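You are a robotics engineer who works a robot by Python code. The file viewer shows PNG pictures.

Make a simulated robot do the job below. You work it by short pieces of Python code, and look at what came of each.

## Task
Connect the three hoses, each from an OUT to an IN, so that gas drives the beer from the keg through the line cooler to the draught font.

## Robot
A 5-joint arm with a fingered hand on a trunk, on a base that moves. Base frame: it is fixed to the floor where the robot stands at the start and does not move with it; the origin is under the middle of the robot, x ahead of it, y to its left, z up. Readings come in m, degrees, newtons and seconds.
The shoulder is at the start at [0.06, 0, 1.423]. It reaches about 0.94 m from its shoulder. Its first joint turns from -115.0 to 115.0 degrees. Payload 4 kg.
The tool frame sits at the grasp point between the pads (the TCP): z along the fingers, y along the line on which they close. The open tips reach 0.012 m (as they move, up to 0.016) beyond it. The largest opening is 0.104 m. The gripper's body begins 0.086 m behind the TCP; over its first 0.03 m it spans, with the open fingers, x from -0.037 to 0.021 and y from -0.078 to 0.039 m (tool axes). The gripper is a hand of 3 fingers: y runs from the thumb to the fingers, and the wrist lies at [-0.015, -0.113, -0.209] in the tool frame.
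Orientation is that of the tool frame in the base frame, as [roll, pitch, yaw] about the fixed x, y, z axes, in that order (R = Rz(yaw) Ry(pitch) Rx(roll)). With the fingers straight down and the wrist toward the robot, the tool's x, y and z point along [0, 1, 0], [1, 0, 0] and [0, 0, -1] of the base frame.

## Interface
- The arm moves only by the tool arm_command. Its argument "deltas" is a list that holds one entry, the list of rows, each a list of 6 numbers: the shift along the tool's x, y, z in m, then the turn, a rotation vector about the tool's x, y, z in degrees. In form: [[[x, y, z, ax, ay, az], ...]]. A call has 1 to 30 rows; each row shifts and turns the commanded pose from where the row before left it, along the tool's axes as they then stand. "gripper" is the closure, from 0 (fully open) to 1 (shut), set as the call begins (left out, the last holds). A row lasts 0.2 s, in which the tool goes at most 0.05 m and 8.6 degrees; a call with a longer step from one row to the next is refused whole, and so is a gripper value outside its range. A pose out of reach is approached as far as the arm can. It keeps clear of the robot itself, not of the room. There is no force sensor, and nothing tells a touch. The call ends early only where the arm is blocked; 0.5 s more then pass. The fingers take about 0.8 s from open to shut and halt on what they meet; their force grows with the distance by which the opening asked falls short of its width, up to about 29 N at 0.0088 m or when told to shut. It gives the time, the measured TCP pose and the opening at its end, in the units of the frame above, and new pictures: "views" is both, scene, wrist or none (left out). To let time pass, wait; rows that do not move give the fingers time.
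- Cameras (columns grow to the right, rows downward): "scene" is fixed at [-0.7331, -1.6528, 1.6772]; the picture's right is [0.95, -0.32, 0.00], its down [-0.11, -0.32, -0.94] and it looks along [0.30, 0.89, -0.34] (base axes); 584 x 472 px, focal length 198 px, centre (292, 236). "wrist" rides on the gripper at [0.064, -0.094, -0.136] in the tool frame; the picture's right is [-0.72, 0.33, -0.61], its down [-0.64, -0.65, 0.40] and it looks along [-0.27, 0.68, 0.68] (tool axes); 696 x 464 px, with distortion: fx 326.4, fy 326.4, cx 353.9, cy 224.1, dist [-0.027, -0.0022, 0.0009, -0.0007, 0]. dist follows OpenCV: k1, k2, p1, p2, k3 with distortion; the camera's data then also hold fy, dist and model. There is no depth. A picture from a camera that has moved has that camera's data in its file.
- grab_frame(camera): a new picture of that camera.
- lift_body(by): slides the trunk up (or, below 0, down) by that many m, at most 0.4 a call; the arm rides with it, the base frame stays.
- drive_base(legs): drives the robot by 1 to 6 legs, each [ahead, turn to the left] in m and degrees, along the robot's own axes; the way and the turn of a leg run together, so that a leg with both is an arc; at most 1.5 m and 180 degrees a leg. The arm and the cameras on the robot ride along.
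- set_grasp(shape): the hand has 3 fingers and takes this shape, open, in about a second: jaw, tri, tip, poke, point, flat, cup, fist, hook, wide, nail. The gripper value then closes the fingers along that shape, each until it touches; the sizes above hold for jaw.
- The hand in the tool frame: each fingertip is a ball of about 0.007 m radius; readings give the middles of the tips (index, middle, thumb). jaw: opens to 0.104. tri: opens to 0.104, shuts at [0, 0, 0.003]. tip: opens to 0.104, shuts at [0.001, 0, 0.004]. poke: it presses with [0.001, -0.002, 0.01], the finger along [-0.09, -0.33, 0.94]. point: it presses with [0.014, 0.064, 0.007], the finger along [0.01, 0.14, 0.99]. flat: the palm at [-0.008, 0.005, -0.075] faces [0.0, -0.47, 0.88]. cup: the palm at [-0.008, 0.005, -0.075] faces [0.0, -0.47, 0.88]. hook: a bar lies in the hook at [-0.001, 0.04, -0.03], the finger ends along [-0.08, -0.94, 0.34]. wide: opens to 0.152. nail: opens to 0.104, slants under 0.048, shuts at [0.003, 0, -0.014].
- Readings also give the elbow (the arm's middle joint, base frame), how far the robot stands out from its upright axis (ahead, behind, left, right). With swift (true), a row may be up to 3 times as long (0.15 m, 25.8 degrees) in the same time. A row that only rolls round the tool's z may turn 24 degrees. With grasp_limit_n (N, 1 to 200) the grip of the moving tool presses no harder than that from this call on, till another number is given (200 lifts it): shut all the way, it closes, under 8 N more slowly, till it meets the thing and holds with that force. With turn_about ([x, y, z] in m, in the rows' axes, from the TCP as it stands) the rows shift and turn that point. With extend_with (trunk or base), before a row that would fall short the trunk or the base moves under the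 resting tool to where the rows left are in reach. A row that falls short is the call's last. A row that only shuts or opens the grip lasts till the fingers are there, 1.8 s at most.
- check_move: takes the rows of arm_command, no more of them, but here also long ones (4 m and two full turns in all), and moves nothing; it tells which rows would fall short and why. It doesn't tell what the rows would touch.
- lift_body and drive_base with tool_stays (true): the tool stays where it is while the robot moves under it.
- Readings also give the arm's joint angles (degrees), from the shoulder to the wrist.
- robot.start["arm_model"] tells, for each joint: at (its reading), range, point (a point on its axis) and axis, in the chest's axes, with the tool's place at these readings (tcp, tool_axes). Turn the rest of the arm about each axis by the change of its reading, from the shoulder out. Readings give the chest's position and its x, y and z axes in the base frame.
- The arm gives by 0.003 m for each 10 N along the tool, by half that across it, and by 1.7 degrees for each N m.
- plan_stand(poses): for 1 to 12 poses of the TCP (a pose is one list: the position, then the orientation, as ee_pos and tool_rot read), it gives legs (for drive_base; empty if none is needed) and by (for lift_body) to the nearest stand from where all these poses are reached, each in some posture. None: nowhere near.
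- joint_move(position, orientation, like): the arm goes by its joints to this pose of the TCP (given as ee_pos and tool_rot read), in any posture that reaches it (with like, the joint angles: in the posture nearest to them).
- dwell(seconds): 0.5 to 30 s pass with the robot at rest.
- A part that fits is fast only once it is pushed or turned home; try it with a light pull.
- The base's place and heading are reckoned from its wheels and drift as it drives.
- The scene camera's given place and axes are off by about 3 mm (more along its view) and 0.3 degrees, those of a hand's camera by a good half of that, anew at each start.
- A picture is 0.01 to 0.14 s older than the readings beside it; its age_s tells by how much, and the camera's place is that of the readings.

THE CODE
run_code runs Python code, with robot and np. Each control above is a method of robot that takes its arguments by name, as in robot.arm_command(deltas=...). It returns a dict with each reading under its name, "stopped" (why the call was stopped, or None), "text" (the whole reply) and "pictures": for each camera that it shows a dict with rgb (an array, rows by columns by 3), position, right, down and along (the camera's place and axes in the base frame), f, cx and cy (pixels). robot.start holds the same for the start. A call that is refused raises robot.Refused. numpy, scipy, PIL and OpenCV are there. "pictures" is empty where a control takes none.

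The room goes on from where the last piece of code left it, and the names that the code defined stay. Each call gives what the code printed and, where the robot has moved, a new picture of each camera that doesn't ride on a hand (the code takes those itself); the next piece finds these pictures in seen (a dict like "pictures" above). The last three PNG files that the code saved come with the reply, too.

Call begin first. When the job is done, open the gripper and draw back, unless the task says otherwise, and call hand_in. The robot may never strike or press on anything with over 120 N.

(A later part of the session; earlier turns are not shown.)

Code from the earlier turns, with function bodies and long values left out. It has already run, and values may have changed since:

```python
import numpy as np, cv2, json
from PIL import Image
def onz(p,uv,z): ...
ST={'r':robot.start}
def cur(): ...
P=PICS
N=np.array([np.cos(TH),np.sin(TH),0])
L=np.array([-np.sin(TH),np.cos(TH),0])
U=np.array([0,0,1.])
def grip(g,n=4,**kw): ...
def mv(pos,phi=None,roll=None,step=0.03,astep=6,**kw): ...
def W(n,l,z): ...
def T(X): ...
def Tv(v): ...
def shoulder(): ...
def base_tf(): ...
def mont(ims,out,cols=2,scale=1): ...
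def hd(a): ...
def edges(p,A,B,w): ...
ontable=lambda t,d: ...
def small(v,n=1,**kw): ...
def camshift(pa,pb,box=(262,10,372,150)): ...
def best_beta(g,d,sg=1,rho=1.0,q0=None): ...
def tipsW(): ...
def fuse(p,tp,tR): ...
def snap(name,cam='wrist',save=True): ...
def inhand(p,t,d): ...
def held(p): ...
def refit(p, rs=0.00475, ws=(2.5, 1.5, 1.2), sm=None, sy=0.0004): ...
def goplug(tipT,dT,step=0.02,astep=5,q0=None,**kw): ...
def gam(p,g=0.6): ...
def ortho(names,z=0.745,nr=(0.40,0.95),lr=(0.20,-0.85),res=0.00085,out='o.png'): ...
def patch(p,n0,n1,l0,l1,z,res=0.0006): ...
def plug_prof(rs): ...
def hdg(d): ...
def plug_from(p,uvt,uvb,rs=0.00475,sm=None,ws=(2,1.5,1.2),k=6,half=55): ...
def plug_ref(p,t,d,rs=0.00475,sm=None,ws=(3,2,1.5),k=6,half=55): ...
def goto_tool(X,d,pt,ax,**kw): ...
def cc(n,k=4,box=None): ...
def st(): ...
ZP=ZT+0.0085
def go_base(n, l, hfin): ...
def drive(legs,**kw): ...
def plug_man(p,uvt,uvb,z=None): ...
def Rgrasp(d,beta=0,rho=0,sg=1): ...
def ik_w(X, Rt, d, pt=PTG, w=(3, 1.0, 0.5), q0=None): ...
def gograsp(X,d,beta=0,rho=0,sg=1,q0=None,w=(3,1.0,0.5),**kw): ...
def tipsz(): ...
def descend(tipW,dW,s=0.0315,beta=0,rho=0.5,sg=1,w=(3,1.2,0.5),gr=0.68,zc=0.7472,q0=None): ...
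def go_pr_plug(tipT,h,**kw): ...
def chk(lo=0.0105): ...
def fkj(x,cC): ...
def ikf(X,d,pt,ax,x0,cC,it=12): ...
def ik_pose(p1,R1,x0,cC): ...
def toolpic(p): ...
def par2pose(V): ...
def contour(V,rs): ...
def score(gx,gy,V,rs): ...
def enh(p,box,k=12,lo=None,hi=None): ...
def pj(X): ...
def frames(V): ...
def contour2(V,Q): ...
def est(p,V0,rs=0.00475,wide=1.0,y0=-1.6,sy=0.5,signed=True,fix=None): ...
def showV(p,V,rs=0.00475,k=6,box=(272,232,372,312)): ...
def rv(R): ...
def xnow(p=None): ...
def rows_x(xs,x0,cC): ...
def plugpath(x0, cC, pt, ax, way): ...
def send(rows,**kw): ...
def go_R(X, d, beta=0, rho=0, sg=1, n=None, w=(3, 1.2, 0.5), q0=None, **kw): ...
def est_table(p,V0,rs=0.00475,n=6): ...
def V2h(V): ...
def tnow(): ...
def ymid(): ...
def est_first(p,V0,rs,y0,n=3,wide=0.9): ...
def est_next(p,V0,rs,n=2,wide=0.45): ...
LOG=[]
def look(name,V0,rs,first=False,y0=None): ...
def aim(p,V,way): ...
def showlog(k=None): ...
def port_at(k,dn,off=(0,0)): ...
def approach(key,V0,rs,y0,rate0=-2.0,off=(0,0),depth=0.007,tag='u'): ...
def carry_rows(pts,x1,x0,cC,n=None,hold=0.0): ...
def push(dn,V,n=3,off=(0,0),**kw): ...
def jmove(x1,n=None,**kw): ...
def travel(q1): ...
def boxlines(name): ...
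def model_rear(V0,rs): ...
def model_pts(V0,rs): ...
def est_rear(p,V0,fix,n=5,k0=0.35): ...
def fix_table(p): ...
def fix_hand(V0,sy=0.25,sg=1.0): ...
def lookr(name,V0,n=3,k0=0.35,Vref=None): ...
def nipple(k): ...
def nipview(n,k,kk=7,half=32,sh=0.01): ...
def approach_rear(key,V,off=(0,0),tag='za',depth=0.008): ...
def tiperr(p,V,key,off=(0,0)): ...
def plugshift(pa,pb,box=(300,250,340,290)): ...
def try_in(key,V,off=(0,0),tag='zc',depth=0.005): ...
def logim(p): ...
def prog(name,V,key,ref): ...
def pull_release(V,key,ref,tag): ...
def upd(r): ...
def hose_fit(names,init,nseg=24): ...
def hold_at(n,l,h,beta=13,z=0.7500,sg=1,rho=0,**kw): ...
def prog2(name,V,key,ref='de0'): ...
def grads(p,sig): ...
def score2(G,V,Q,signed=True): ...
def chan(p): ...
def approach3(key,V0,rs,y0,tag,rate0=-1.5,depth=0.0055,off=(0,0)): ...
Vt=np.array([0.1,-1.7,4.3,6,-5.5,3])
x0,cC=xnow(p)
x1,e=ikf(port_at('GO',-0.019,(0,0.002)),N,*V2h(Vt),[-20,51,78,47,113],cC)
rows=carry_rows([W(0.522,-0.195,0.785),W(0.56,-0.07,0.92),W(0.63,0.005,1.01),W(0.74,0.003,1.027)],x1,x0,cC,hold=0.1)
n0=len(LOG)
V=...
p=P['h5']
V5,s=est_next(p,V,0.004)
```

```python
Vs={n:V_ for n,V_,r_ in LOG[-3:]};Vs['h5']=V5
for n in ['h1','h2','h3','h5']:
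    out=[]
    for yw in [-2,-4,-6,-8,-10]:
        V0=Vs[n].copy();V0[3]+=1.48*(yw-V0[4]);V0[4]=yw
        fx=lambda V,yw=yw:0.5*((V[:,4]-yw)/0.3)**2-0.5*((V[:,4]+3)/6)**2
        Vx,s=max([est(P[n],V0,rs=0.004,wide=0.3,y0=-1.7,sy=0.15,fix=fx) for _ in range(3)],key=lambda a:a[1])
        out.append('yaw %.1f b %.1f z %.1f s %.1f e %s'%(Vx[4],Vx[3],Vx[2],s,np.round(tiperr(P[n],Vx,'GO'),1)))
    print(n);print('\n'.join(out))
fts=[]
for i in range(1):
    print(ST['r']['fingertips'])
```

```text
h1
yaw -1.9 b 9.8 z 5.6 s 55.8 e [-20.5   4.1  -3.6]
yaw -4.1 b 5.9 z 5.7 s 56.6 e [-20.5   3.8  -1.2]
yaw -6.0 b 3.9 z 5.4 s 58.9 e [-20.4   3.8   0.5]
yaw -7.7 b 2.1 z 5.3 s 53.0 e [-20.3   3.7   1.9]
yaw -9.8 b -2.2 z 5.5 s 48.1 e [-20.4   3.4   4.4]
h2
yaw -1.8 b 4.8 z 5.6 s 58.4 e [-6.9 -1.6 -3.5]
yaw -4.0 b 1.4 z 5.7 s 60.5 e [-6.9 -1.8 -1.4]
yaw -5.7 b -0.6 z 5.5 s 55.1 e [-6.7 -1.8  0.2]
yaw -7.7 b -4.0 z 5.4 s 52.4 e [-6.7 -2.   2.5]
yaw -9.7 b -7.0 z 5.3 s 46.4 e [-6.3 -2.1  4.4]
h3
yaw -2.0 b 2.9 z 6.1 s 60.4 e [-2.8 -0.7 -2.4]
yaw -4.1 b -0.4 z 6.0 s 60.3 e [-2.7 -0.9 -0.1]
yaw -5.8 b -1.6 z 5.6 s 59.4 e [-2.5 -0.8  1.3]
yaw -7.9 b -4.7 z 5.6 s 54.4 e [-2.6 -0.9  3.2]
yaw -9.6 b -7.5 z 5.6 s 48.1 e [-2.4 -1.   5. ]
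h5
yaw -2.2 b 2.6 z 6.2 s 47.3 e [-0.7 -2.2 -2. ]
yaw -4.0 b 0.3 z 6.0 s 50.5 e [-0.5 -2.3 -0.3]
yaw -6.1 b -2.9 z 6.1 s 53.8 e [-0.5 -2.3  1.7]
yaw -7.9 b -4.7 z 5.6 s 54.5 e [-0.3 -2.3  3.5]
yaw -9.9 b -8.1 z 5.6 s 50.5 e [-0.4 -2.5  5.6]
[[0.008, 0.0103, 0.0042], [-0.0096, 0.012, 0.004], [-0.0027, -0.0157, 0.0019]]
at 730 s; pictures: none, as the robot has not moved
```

```python
def est_next2(p,V0,rs,yaw=-4.8,n=2,wide=0.4):
    fx=lambda V:0.5*((V[:,4]-yaw)/0.8)**2+0.5*((V[:,5]-V0[5])/4)**2+0.5*((V[:,0]-V0[0])/1.0)**2+0.5*((V[:,2]-V0[2])/0.8)**2
    return max([est(p,V0,rs=rs,wide=wide,y0=V0[1],sy=0.15,fix=fx) for _ in range(n)],key=lambda a:a[1])
def retry(key,V0,rs,tag,yaw,rate=-1.4,depth=0.0055,off=(0,0),tol=0.8,nmax=3):
    Vp=V0.copy()
    for i in range(nmax):
        p=snap(tag+str(i),save=False);Vx,s=est_next2(p,Vp,rs,yaw);LOG.append((tag+str(i),Vx,rs))
        Vp=Vx.copy();Vp[3]+=rate*0.55
        e=tiperr(p,Vp,key,off);t,d=V2h(Vp);tw=p['tp']+p['tR']@t
        print(i,'t',tnow(),np.round(Vx,1),'s %.0f'%s,'e',np.round(e,1),'dir',np.round(Tv(p['tR']@d),3))
        if s<35: print('abort');return Vp
        if np.hypot(*e[1:])<(tol if i<nmax-1 else 1.6) and e[0]>-6: break
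        if i==nmax-1: print('not centred');return Vp
        aim(p,Vp,[(tw+N*(-0.003-e[0]*1e-3)*0.6-0.8e-3*(L*e[1]+U*e[2]),N,1)])
    c=-0.6e-3*(L*e[1]+U*e[2]);dd=p['tR']@d
    aim(p,Vp,[(tw+N*(-0.0005-e[0]*1e-3)+c,dd,1),(tw+N*(depth-e[0]*1e-3)+c,dd,2)])
    q=snap(tag+'e',save=False);print('end',np.round(tiperr(q,Vp,key,off),1),'shift',plugshift(p,q));st();return Vp
n0=len(LOG)
push(-0.0100,V5,2,off=(0.0008,-0.0005))
V=retry('GO',np.array([-1.2,-1.7,6,-2.5,-4.8,2]),0.004,'i',-4.8,off=(0.0002,-0.0002))
p=snap('i9');showlog(len(LOG)-n0);mont([nipview('i9','GO',kk=8,half=36,sh=-0.008)],'m1.png',cols=1)
```

```text
0 t 731.2 [  0.6  -1.7   6.5 -11.   -3.5   4.6] s 61 e [-4.9 -5.1  5. ] dir [ 0.983 -0.118  0.142]
Traceback (most recent call last):
  File "code143", line 20, in <module>
    V=retry('GO',np.array([-1.2,-1.7,6,-2.5,-4.8,2]),0.004,'i',-4.8,off=(0.0002,-0.0002))
  File "code143", line 14, in retry
    aim(p,Vp,[(tw+N*(-0.003-e[0]*1e-3)*0.6-0.8e-3*(L*e[1]+U*e[2]),N,1)])
    ~~~^^^^^^^^^^^^^^^^^^^^^^^^^^^^^^^^^^^^^^^^^^^^^^^^^^^^^^^^^^^^^^^^^
  File "code61", line 22, in aim
    x0,cC=xnow(p);t,d=V2h(V);return send(rows_x(plugpath(x0,cC,t,d,way),x0,cC))
                                    ~~~~^^^^^^^^^^^^^^^^^^^^^^^^^^^^^^^^^^^^^^^
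  File "code56", line 21, in send
    r=upd(robot.arm_command(deltas=[rows],**kw))
          ~~~~~~~~~~~~~~~~~^^^^^^^^^^^^^^^^^^^^
Refused: row 1 steps farther than a row can; nothing moved
at 732 s; pictures: scene
```

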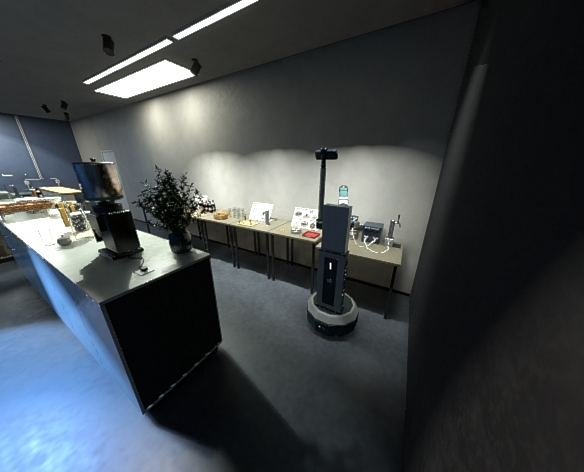

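```python
grip(1.0,n=1)
p=snap('i10');Vx,s=est_next2(p,np.array([0.6,-1.7,6.5,-14,-4,4]),0.004,-4.3,n=3,wide=0.7);print(tnow(),np.round(Vx,1),s,np.round(tiperr(p,Vx,'GO'),1));st()
mont([showV(P['i0'],LOG[-1][1],0.004),showV(p,Vx,0.004)],'m1.png')
```

```text
735.6 [  1.3  -1.8   6.5 -26.9  -4.2  10.9] 58.17530380351508 [-6.9 -9.1 11.4]
t 735.6 op 0.0111 [[0.008, 0.0116, 0.0041], [-0.009, 0.011, 0.0044], [-0.0003, -0.0141, 0.0017]]
at 736 s; pictures: scene, i10.png, m1.png
```

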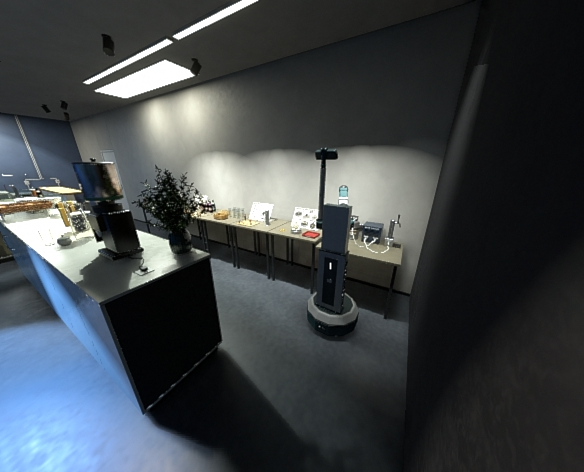

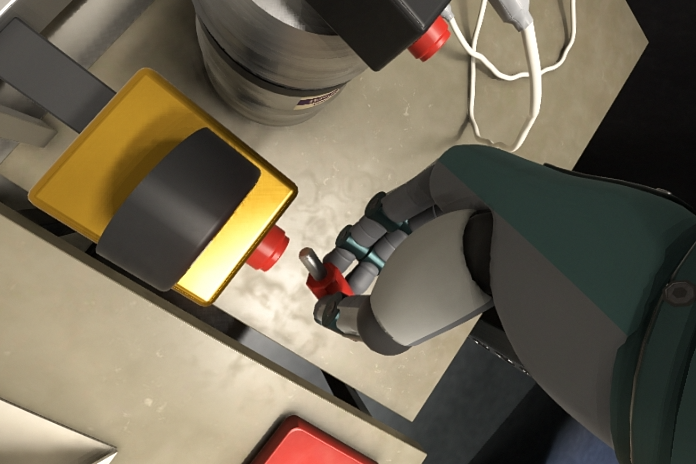

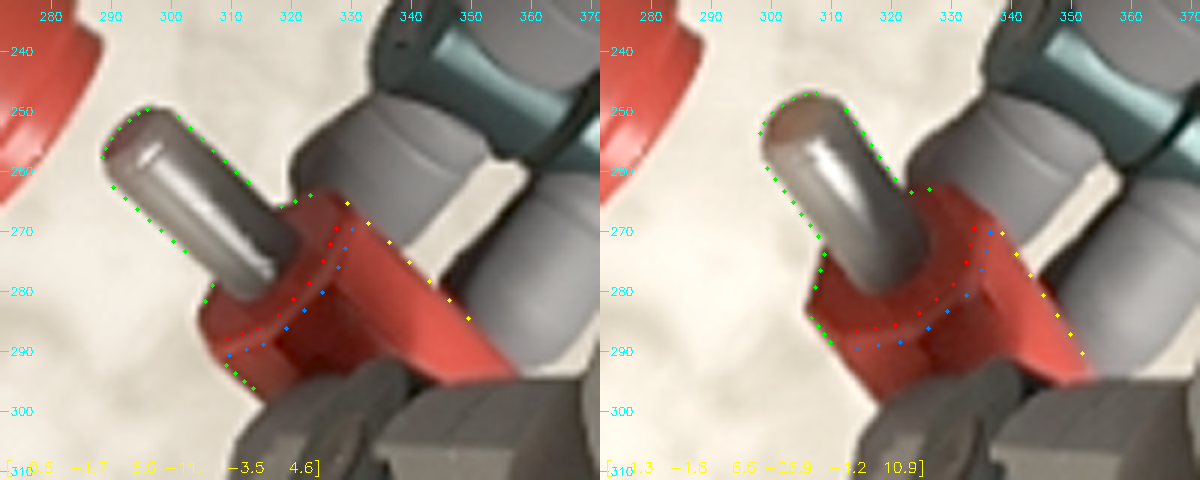

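```python
x0,cC=xnow();b_=np.radians(15)
x1,e=ikf(W(0.62,0.015,0.785),hd(102),np.array([0,0,0.0035]),np.array([np.cos(b_),0,np.sin(b_)]),[-29,72,112,-45,22],cC)
rows=carry_rows([W(0.74,0.015,0.97),W(0.64,0.025,0.86)],x1,x0,cC,hold=0.0)
send(rows);print(x1,e,len(rows),T(cur()[0]));st()
p=snap('j1')
```

```text
[-29.7963  75.8893 114.8169 -59.9625  19.6518] 9.7112395389364e-09 15 [0.6205 0.0128 0.7887]
t 741.3 op 0.0093 [[0.01, 0.0114, 0.0046], [-0.0088, 0.009, 0.0031], [0.0007, -0.0132, 0.0019]]
at 742 s; pictures: scene, j1.png
```

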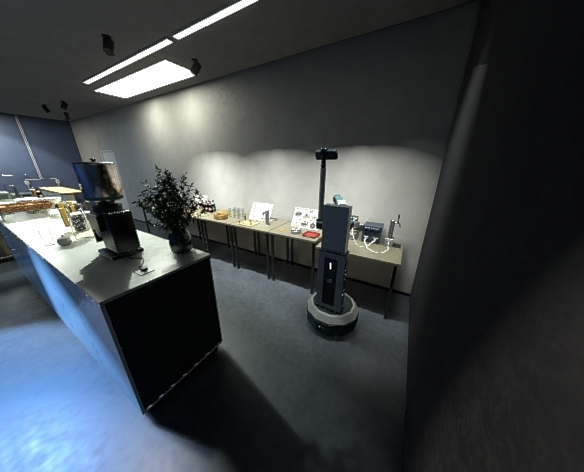

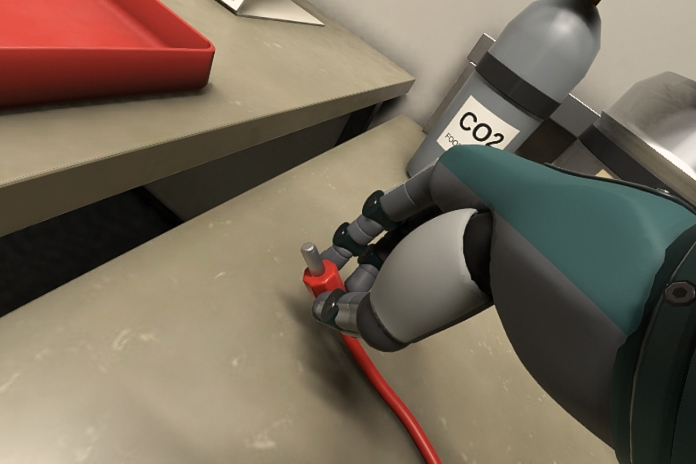

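```python
print([np.round(T(onz(p,uv,0.746)),3) for uv in [(375,375),(400,408),(432,460)]],[np.round(T(x),3) for x in tipsW()])
hold_at(0.619,0.020,102,beta=15,z=0.768,gripper=1.0,grasp_limit_n=8)
snap('j2',save=False)
hold_at(0.618,0.025,102,beta=15,z=0.757)
snap('j3',save=False);print(tipsz())
mont([P['j2']['rgb'],P['j3']['rgb']],'m.png');st()
```

```text
[array([ 0.621, -0.038,  0.746]), array([ 0.614, -0.06 ,  0.746]), array([ 0.602, -0.087,  0.746])] [array([0.629, 0.026, 0.789]), array([0.632, 0.007, 0.785]), array([0.608, 0.011, 0.785])]
ori err (rho,beta,yaw) [-0.   0.5 -2.2] at [0.6187 0.0201 0.7713] err mm [-0.5  1.  -0.1] deg [ 0.02 -0.26  0.21] q [-30.2, 74.8, 0.0, 110.6, 0.0, -45.0, 23.1] op 0.0 cz 1.2722
ori err (rho,beta,yaw) [-0.   0.4 -1.7] at [0.6193 0.0239 0.7611] err mm [ 1.1 -0.2  0.7] deg [ 0.   -0.17 -0.13] q [-30.6, 76.5, 0.0, 108.9, 0.0, -45.1, 23.4] op 0.0 cz 1.2722
[0.7593 0.7559 0.7595]
t 746.0 op 0.0 [[0.0094, 0.0031, 0.0043], [-0.0092, 0.0021, 0.003], [0.0003, -0.0041, 0.0017]]
at 746 s; pictures: scene, m.png
```

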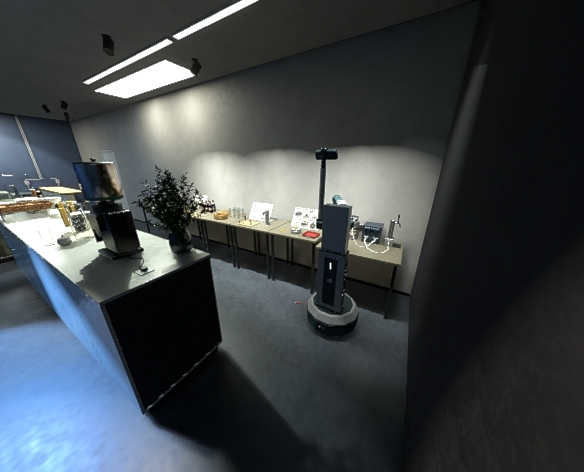

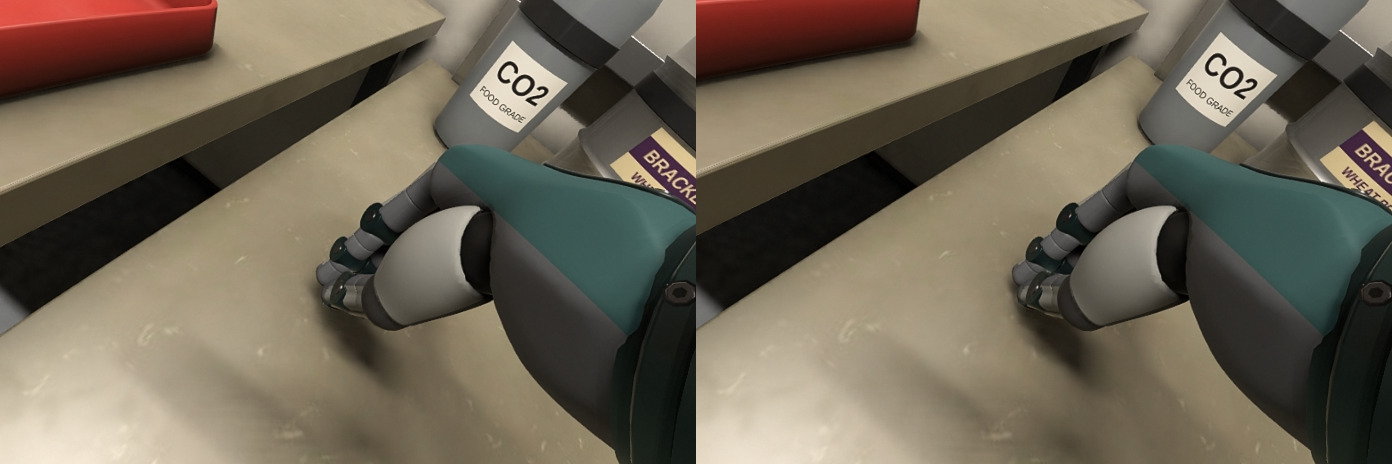

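```python
hold_at(0.618,0.02,102,beta=15,z=0.80,gripper=0.7)
mv(W(0.58,-0.08,0.95),75,0);snap('k1',save=False)
mv(W(0.52,-0.20,0.98),95,-10);snap('k2',save=False)
sc=robot.grab_frame(camera='scene')['pictures']['scene']
im=cv2.resize(sc['rgb'][220:350,260:420],None,fx=8,fy=8,interpolation=cv2.INTER_CUBIC);Image.fromarray(im).save('s.png')
mont([P['k1']['rgb'],P['k2']['rgb']],'m.png')
print(robot.start['text'][:3000])
```

```text
ori err (rho,beta,yaw) [-0.   0.5 -2.1] at [0.6176 0.0192 0.8028] err mm [-0.6  0.1 -0.6] deg [-0.15  0.1   0.06] q [-30.2, 69.2, 0.0, 115.2, 0.0, -43.6, 23.1] op 0.0288 cz 1.2722
at [ 0.5798 -0.0802  0.9497] err mm [-0.2 -0.2 -0.3] deg [ 0.12 -0.05 -0.11] q [-21.9, 37.3, 0.0, 127.7, 0.0, 0.0, 0.0] op 0.0288 cz 1.2722
at [ 0.5206 -0.2023  0.9812] err mm [ 0.6 -2.3  1.2] deg [ 0.16 -0.1  -0.13] q [-5.4, 32.9, 0.0, 129.1, 0.0, 22.9, -10.1] op 0.0288 cz 1.2722
t: 0.0
ee_pos: [0.3505, 0.0322, 0.7531]
tool_rot: [122.8, -5.4, 93.1]
opening: 0.1037
shape: jaw
fingertips: [[0.0056, 0.0585, 0.0033], [-0.0111, 0.0595, 0.0035], [0.0011, -0.0586, 0.0021]]
joint angles: [-2.6, 148.4, 0.0, 52.6, 0.0, -115.2, 5.4]
elbow: [0.2043, 0.0047, 1.1106]
trunk travel left (down, up): [-0.936, 0.054]
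robot x, y, heading: [-0.0003, -0.0048, -0.1]
stands out: [0.396, 0.286, 0.326, 0.326]
chest position: [0.0001, 0.0007, 1.4223]
chest axes: [[1.0, 0.0, 0.0], [0.0, 1.0, -0.0001], [0.0, 0.0001, 1.0]]
at 753 s; pictures: scene, s.png, m.png
```

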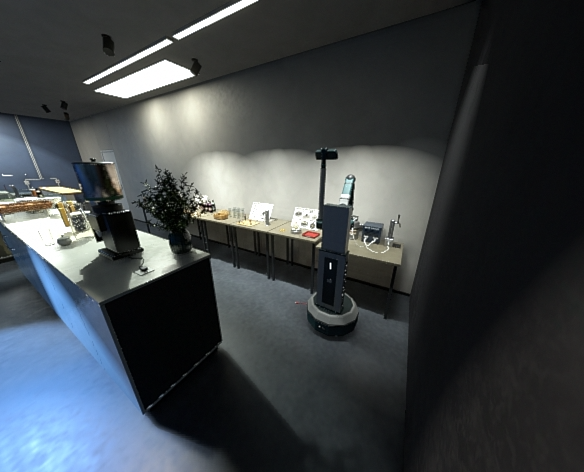

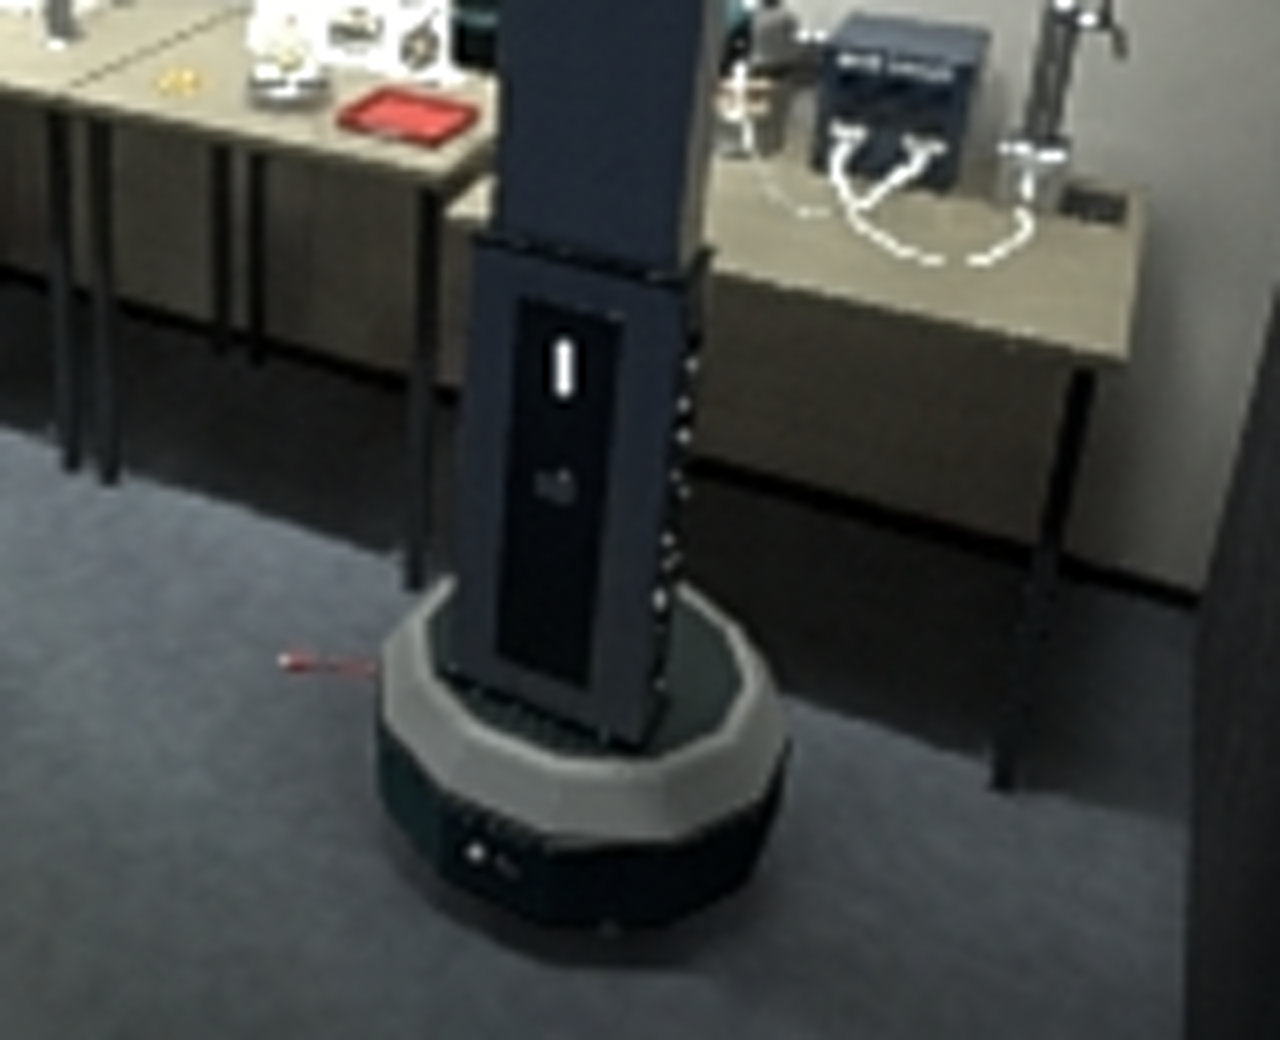

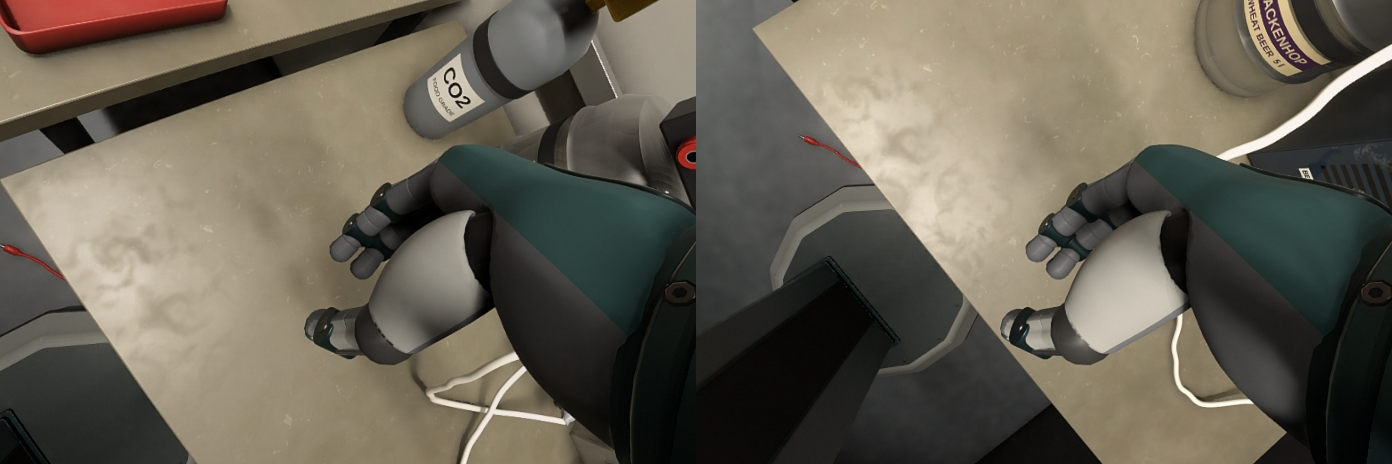

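```python
mv(W(0.45,0.0,1.0),95,0);snap('k3',save=False)
mv(W(0.30,0.12,0.98),95,40);snap('k4',save=False)
mv(W(0.24,0.13,0.85),95,100);snap('k5',save=False)
mv(W(0.24,0.13,0.85),95,150);snap('k6',save=False)
mont([gam(P[n],0.7)['rgb'] for n in ['k3','k4','k5','k6']],'m.png')
ortho(['k3','k4','k5','k6'],z=0.005,nr=(0.0,0.9),lr=(0.5,-0.6),res=0.001,out='o.png')
```

```text
at [0.4483 0.0025 0.997 ] err mm [-1.7  2.5 -3. ] deg [-0.35  0.22  0.34] q [-44.0, 32.0, 0.0, 125.2, 0.0, 28.2, 0.0] op 0.0288 cz 1.2722
at [0.2992 0.121  0.9826] err mm [-0.8  1.   2.6] deg [ 0.12 -0.2   0.09] q [-73.1, 34.9, 0.0, 122.9, 0.0, 27.0, 40.0] op 0.0288 cz 1.2722
at [0.2414 0.1307 0.8505] err mm [1.4 0.7 0.5] deg [ 0.01 -0.05 -0.47] q [-82.9, 54.8, 0.0, 121.9, 0.0, 8.3, 100.2] op 0.0288 cz 1.2722
at [0.2401 0.1294 0.8493] err mm [ 0.1 -0.6 -0.7] deg [0.12 0.06 0.19] q [-87.4, 54.1, 0.0, 125.2, 0.0, 5.4, 149.7] op 0.0288 cz 1.2722
at 763 s; pictures: scene, m.png, o.png
```

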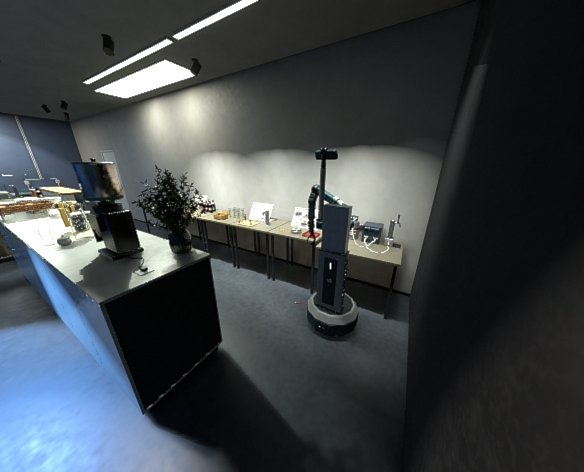

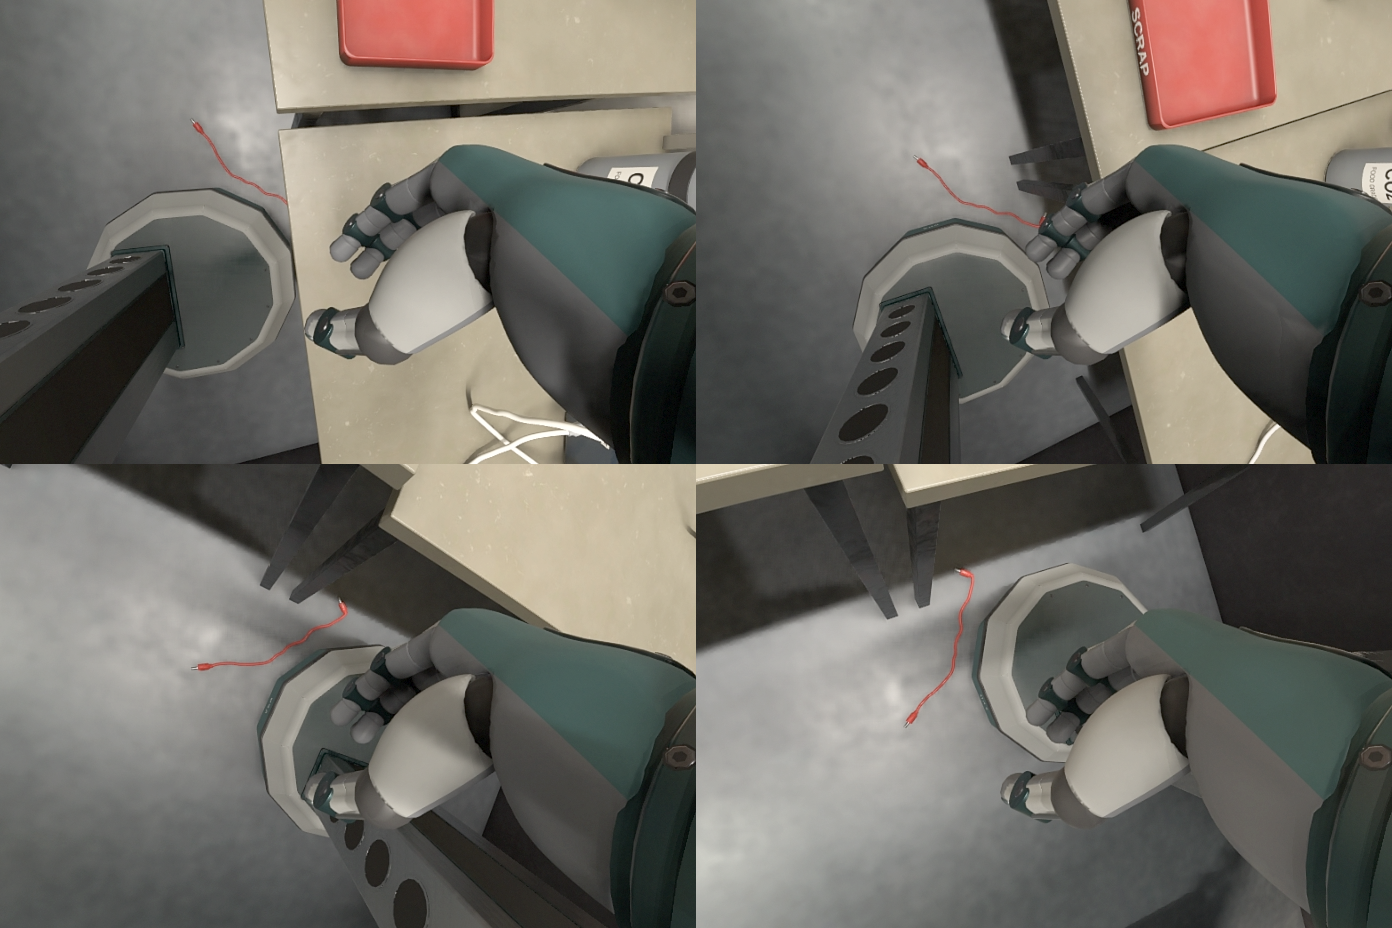

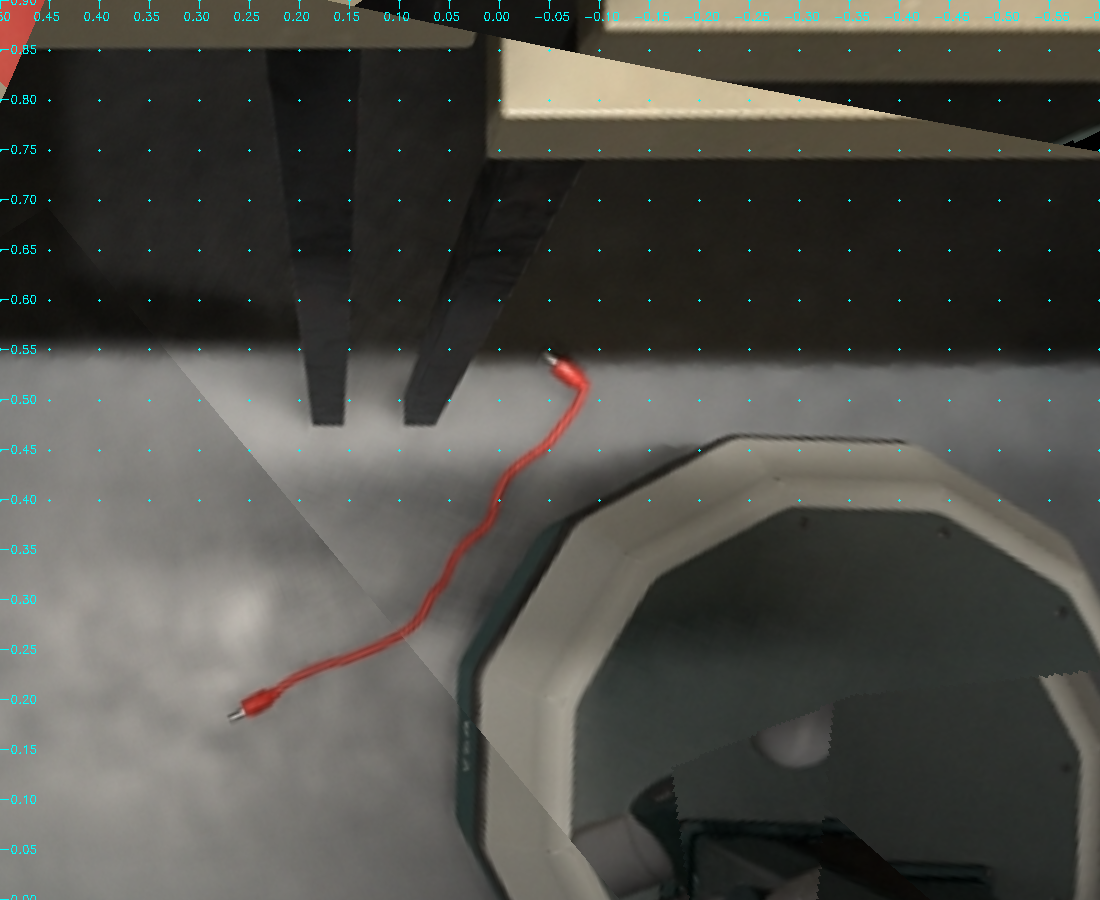

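```python
print('origin',T(np.zeros(3)),'counter corners',[T(onz(sc,uv,0.0)) for uv in [(222,343),(143,412),(410,310),(408,440)]])
print(base_tf(),shoulder())
print(robot.start['arm_model'])
ortho(['k5'],z=0.008,nr=(0.12,0.32),lr=(0.34,0.08),res=0.0003,out='o.png')
```

```text
origin [0.0149 0.025  0.    ] counter corners [array([-0.6567,  0.6409, -0.    ]), array([-1.3527,  0.6877,  0.    ]), array([ 0.7943, -1.0192,  0.    ]), array([-0.6142, -0.9904,  0.    ])]
(array([ 0.1569, -0.2258]), np.float64(-1.968057116368175)) [ 0.2169 -0.2279  1.2722]
{'at': [-2.64, 148.44, 0.0, 52.61, 0.0, -115.17, 5.38], 'range': [[-112.0, 112.0], [-18.0, 155.0], [0.0, 0.0], [2.0, 147.0], [0.0, 0.0], [-115.0, 115.0], [-172.0, 172.0]], 'point': [[0.06, -0.0001, -0.0999], [0.06, -0.0001, 0.0001], [0.1132, 0.0023, -0.0867], [0.2056, 0.0066, -0.3087], [0.1997, 0.0064, -0.428], [0.1132, 0.0024, -0.6531], [0.183, 0.0056, -0.648]], 'axis': [[0.0, 0.0001, -1.0], [-0.0461, 0.9989, 0.0001], [0.0, 0.0, 0.0], [-0.0461, 0.9989, 0.0001], [0.0, 0.0, 0.0], [-0.0461, 0.9989, 0.0001], [0.9964, 0.046, 0.0719]], 'slides': [False, False, False, False, False, False, False], 'tcp': [0.3493, 0.0317, -0.6698], 'tool_axes': [[-0.0527, 0.9942, 0.0935], [0.546, -0.0498, 0.8363], [0.8361, 0.0951, -0.5402]]}
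at 763 s; pictures: o.png
```

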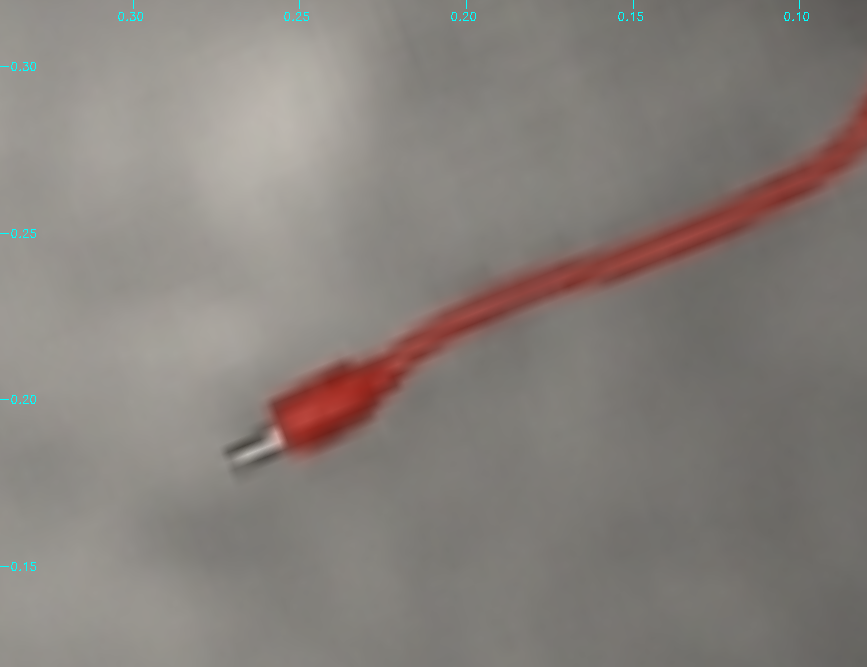

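```python
mv(W(0.26,0.15,1.02),75,20)
travel(-56)
r=drive([[0,-14.5],[-0.46,0]])
print(r['text'][:900])
```

```text
at [0.2601 0.1501 1.0198] err mm [ 0.1  0.1 -0.2] deg [0.04 0.12 0.03] q [-81.5, 24.1, 0.0, 133.2, 0.0, 7.7, 20.0] op 0.0288 cz 1.2722
jmove [0.2703 0.1982 1.0986] [-81.3, 12.0, 0.0, 138.1, 0.0, -5.0, 19.9]
jmove [0.4477 0.1336 1.0988] [-56.0, 12.0, 0.0, 138.4, 0.0, -5.4, 20.2]
None (array([-0.2807, -0.0979]), np.float64(-15.5360854524092)) [-0.2228 -0.114   1.2731] [0.0842 0.1843 1.0969]
t: 775.6
ee_pos: [-0.0568, 0.1641, 1.0969]
tool_rot: [-176.2, -11.5, 156.2]
opening: 0.0288
shape: tri
fingertips: [[0.0076, 0.0219, 0.0058], [-0.009, 0.0226, 0.0047], [0.0, -0.0231, 0.0034]]
joint angles: [-56.0, 12.2, 0.0, 138.4, 0.0, -5.5, 20.3]
elbow: [-0.0668, -0.1561, 1.5979]
trunk travel left (down, up): [-0.786, 0.204]
robot x, y, heading: [-0.1352, -0.2871, 26.9]
stands out: [0.339, 0.286, 0.41, 0.326]
chest position: [-0.1343, -0.2906, 1.2731]
chest axes: [[0.8904, 0.4551, -0.0003], [-0.4551, 0.8904, -0.0002], [0.0001, 0.0003, 1.0]]
at 776 s; pictures: scene
```

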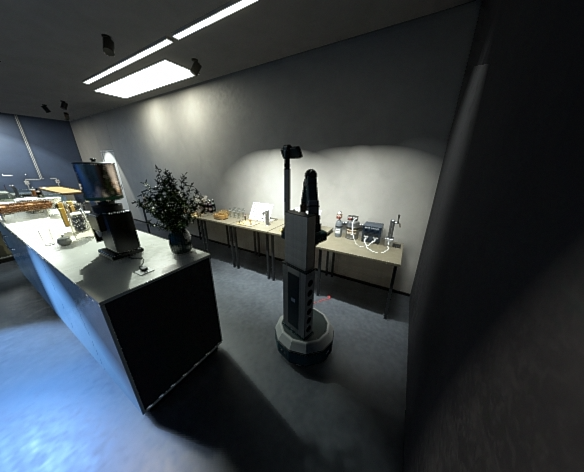

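```python
r=upd(robot.lift_body(by=-0.36));print(r['stopped'],T(cur()[0]))
r=upd(robot.lift_body(by=-0.36));print(r['stopped'],T(cur()[0]),shoulder())
mv(W(0.20,0.19,0.20),75,0);snap('l1')
mv(W(0.23,0.20,0.10),68,0);snap('l2')
ortho(['l1'],z=0.0085,nr=(0.13,0.29),lr=(0.33,0.12),res=0.0003,out='o1.png')
ortho(['l2'],z=0.0085,nr=(0.13,0.29),lr=(0.33,0.12),res=0.0003,out='o2.png')
mont([np.array(Image.open(f))[...,:3] for f in ['o1.png','o2.png']],'m.png')
mont([P['l1']['rgb'],P['l2']['rgb']],'m1.png')
```

```text
None [0.0852 0.1832 0.7384]
None [0.0846 0.1827 0.378 ] [-0.2221 -0.1143  0.5521]
at [0.1968 0.1922 0.199 ] err mm [-3.2  2.2 -1. ] deg [ 0.19 -0.11 -0.14] q [-49.8, 52.4, 0.0, 99.0, 0.0, 13.4, 0.2] op 0.0288 cz 0.5521
at [0.2326 0.1998 0.1006] err mm [ 2.6 -0.2  0.6] deg [-0.49  0.39  0.15] q [-48.6, 68.2, 0.0, 89.1, 0.0, 1.3, -0.5] op 0.0288 cz 0.5522
at 789 s; pictures: scene, o2.png, m.png, m1.png
```

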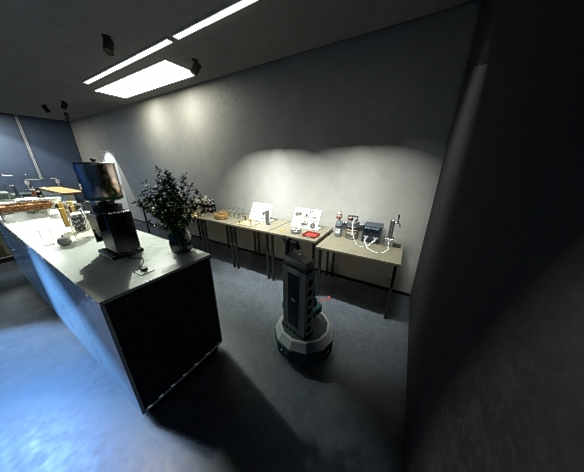

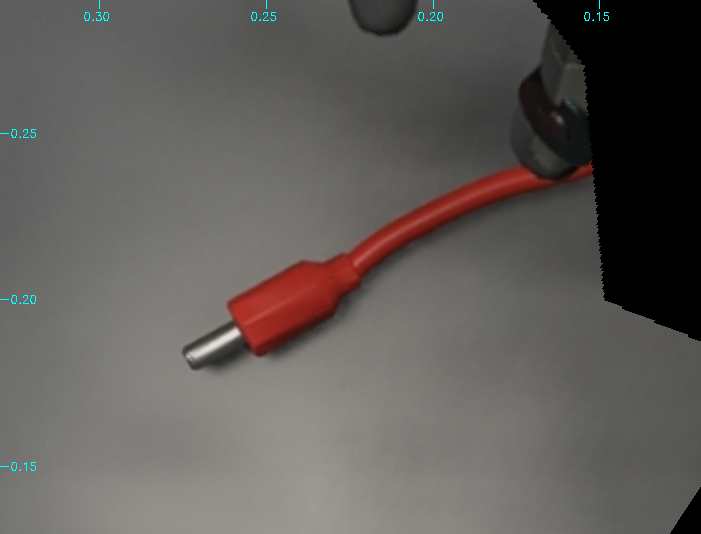

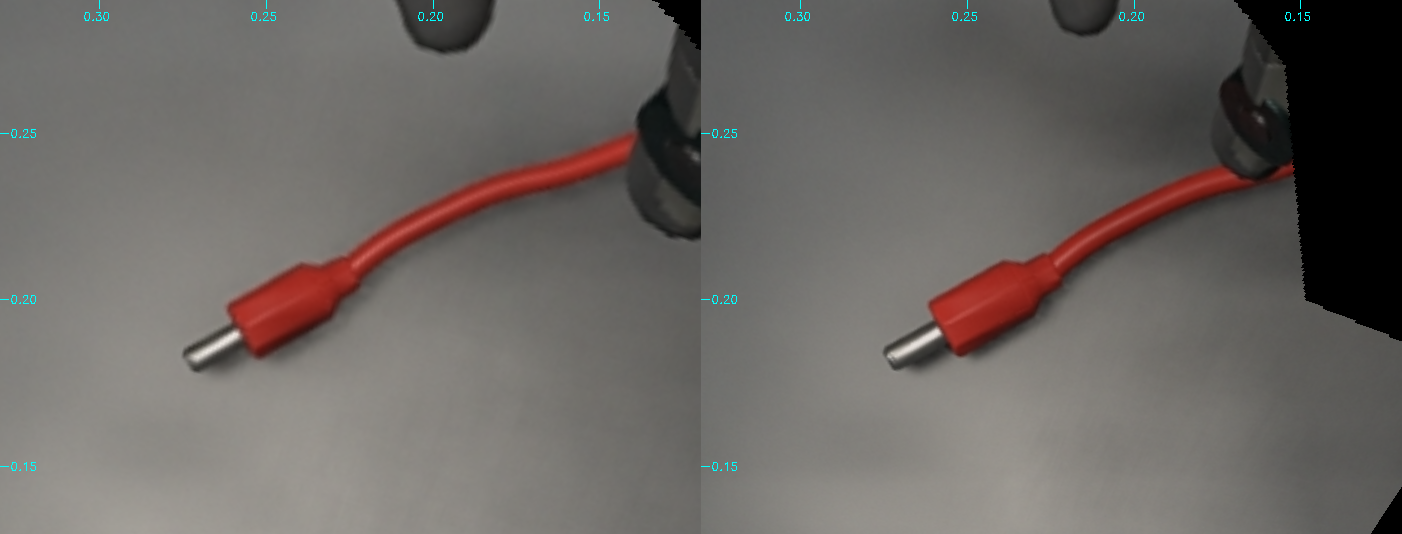

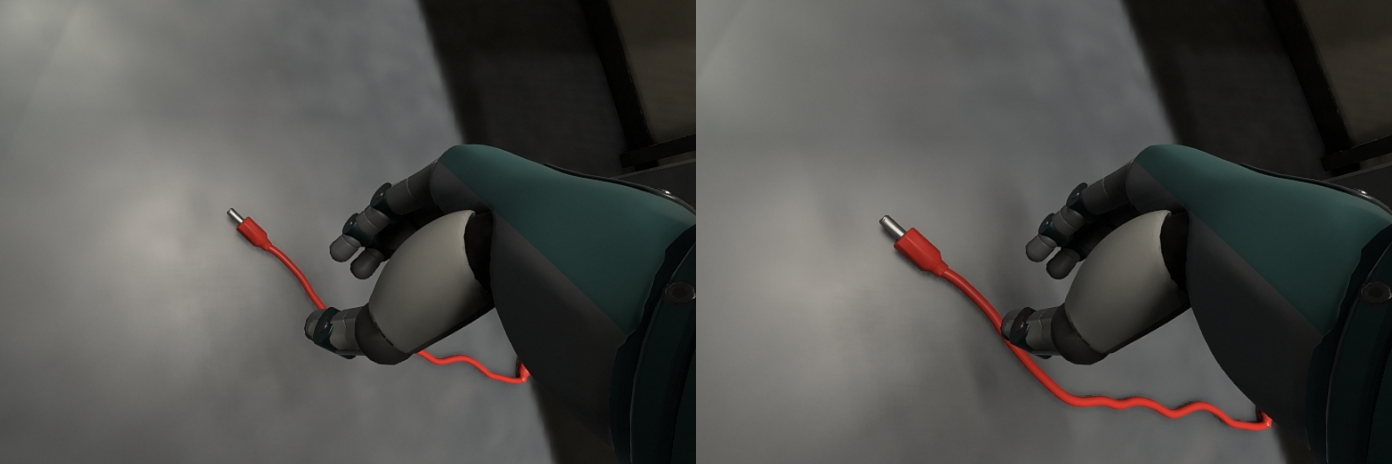

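```python
tF=W(0.1822,0.2735,0.0085);dF=hd(118.9);g=tF-dF*0.033;gn=T(g)
def go_f(z,step,**kw):
    gg=g.copy();gg[2]=z;gograsp(gg,dF,8,0,1,w=(3,1.2,0.5),step=step,**kw);print(tipsz())
go_f(0.045,0.02,gripper=0.72,q0=[-55,80,0,100,0,-40,12])
go_f(0.018,0.008)
p=snap('l3',save=False)
def est_floor(p,V0,n=6):
    global ZP
    z=ZP;ZP=0.0085
    try: return est_table(p,V0,0.004,n)
    finally: ZP=z
go_f(0.0095,0.003)
p=snap('l4',save=False);V,s=est_floor(p,[1,ymid(),4.5,8,0,0]);print(np.round(V,1),s,ymid())
mont([p['rgb'],showV(p,V,0.004)[:464]],'m.png')
```

```text
ori err (rho,beta,yaw) [-0.   0.2 -1. ] at [0.1972 0.2427 0.0471] err mm [-1.2 -1.5 -1.4] deg [ 0.25 -0.42  0.08] q [-53.6, 76.3, 0.0, 94.7, 0.0, -29.2, 12.6] op 0.0305 cz 0.5521
[0.0447 0.0428 0.0435]
ori err (rho,beta,yaw) [-0.   0.2 -1. ] at [0.198  0.2452 0.0213] err mm [-0.4  1.  -0.2] deg [-0.07 -0.03 -0.05] q [-53.6, 80.6, 0.0, 90.1, 0.0, -28.4, 12.6] op 0.0305 cz 0.5521
[0.0187 0.0169 0.0179]
ori err (rho,beta,yaw) [-0.   0.2 -1. ] at [0.2006 0.2435 0.0128] err mm [ 2.3 -0.7 -0.2] deg [-0.16 -0.07 -0.05] q [-53.4, 82.0, 0.0, 88.9, 0.0, -28.6, 12.5] op 0.0305 cz 0.5521
[0.0102 0.0084 0.0094]
[ 2.5 -0.5  4.8  7.9 -0.5 -2.3] 32.11856482619694 -0.7249999999999982
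at 793 s; pictures: scene, m.png
```

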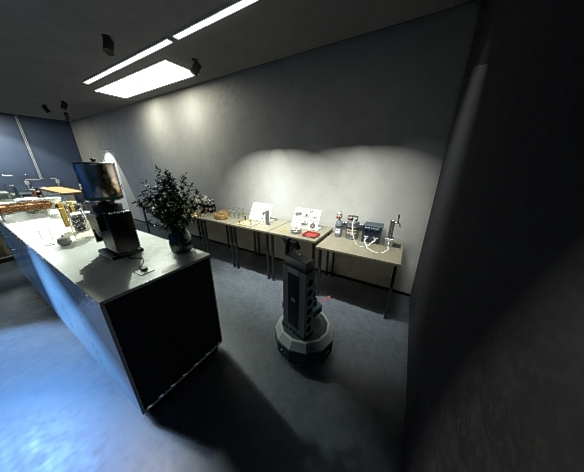

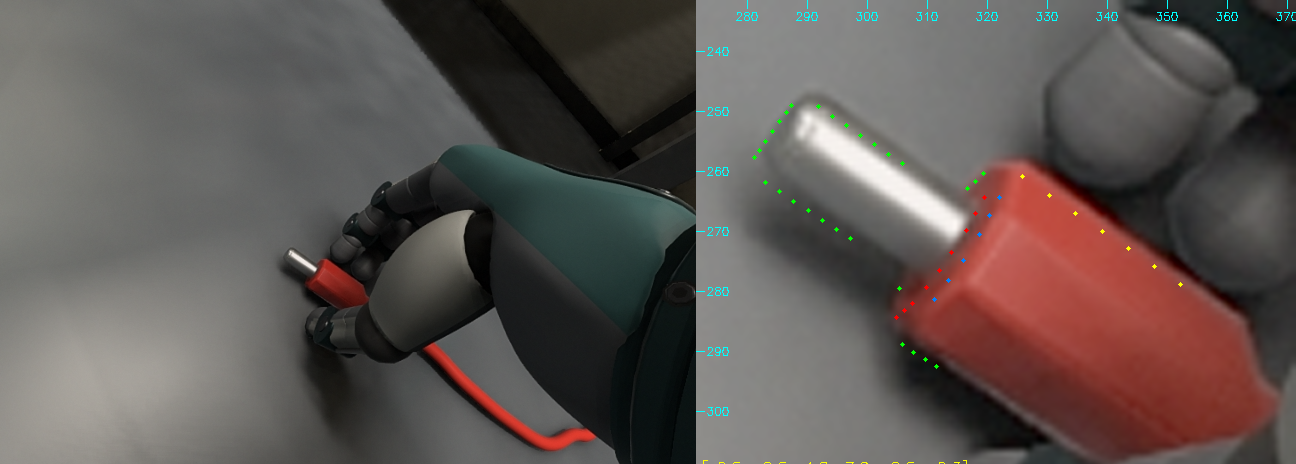

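```python
small(tuple(Tv(dF)*0.0008+np.array([0,0,-0.0015])),1);print(tipsz())
grip(1.0,n=5,grasp_limit_n=7);st()
grip(1.0,n=2,grasp_limit_n=14);st();print(tipsz())
p=snap('l5',save=False);V,s=est_floor(p,[1.5,ymid(),3.5,8,-1,0]);print(np.round(V,1),s,ymid())
mont([p['rgb'],showV(p,V,0.004)[:464]],'m.png')
VF=V.copy()
x0,cC=xnow(p);sh=shoulder()
tgt=W(sh[0]+0.53*np.cos(np.radians(35)),sh[1]+0.53*np.sin(np.radians(35)),0.50)
x1,e=ikf(tgt,U,*V2h(VF),[-50,30,125,-65,90],cC);print(x1,e,T(fkj(x1,cC)[0]))
rows=carry_rows([W(0.205,0.235,0.05),W(0.24,0.19,0.22),W(0.23,0.18,0.38)],x1,x0,cC,hold=0.0);print(len(rows))
print(robot.check_move(deltas=[rows])['text'][:300])
```

```text
[0.0101 0.0087 0.0093]
t 795.5 op 0.0165 [[0.0084, 0.0161, 0.0029], [-0.0078, 0.016, 0.0038], [0.0009, -0.0151, 0.0032]]
t 796.1 op 0.0154 [[0.0081, 0.0154, 0.0039], [-0.0085, 0.0148, 0.0043], [0.0016, -0.0145, 0.0028]]
[0.0094 0.0068 0.0095]
[ 1.2  0.5  3.4  7.7  1.9 -9.7] 27.08067657421606 0.29999999999999993
[-46.6704  43.0257 137.2413 -97.5449  93.0735] 1.1208539060201555e-09 [0.2103 0.1868 0.4668]
14
every row is in reach
fingertips at the last pose, as now bent (base frame): [[0.048, 0.259, 0.476], [0.047, 0.261, 0.459], [0.021, 0.249, 0.468]]
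at 796 s; pictures: scene, m.png
```

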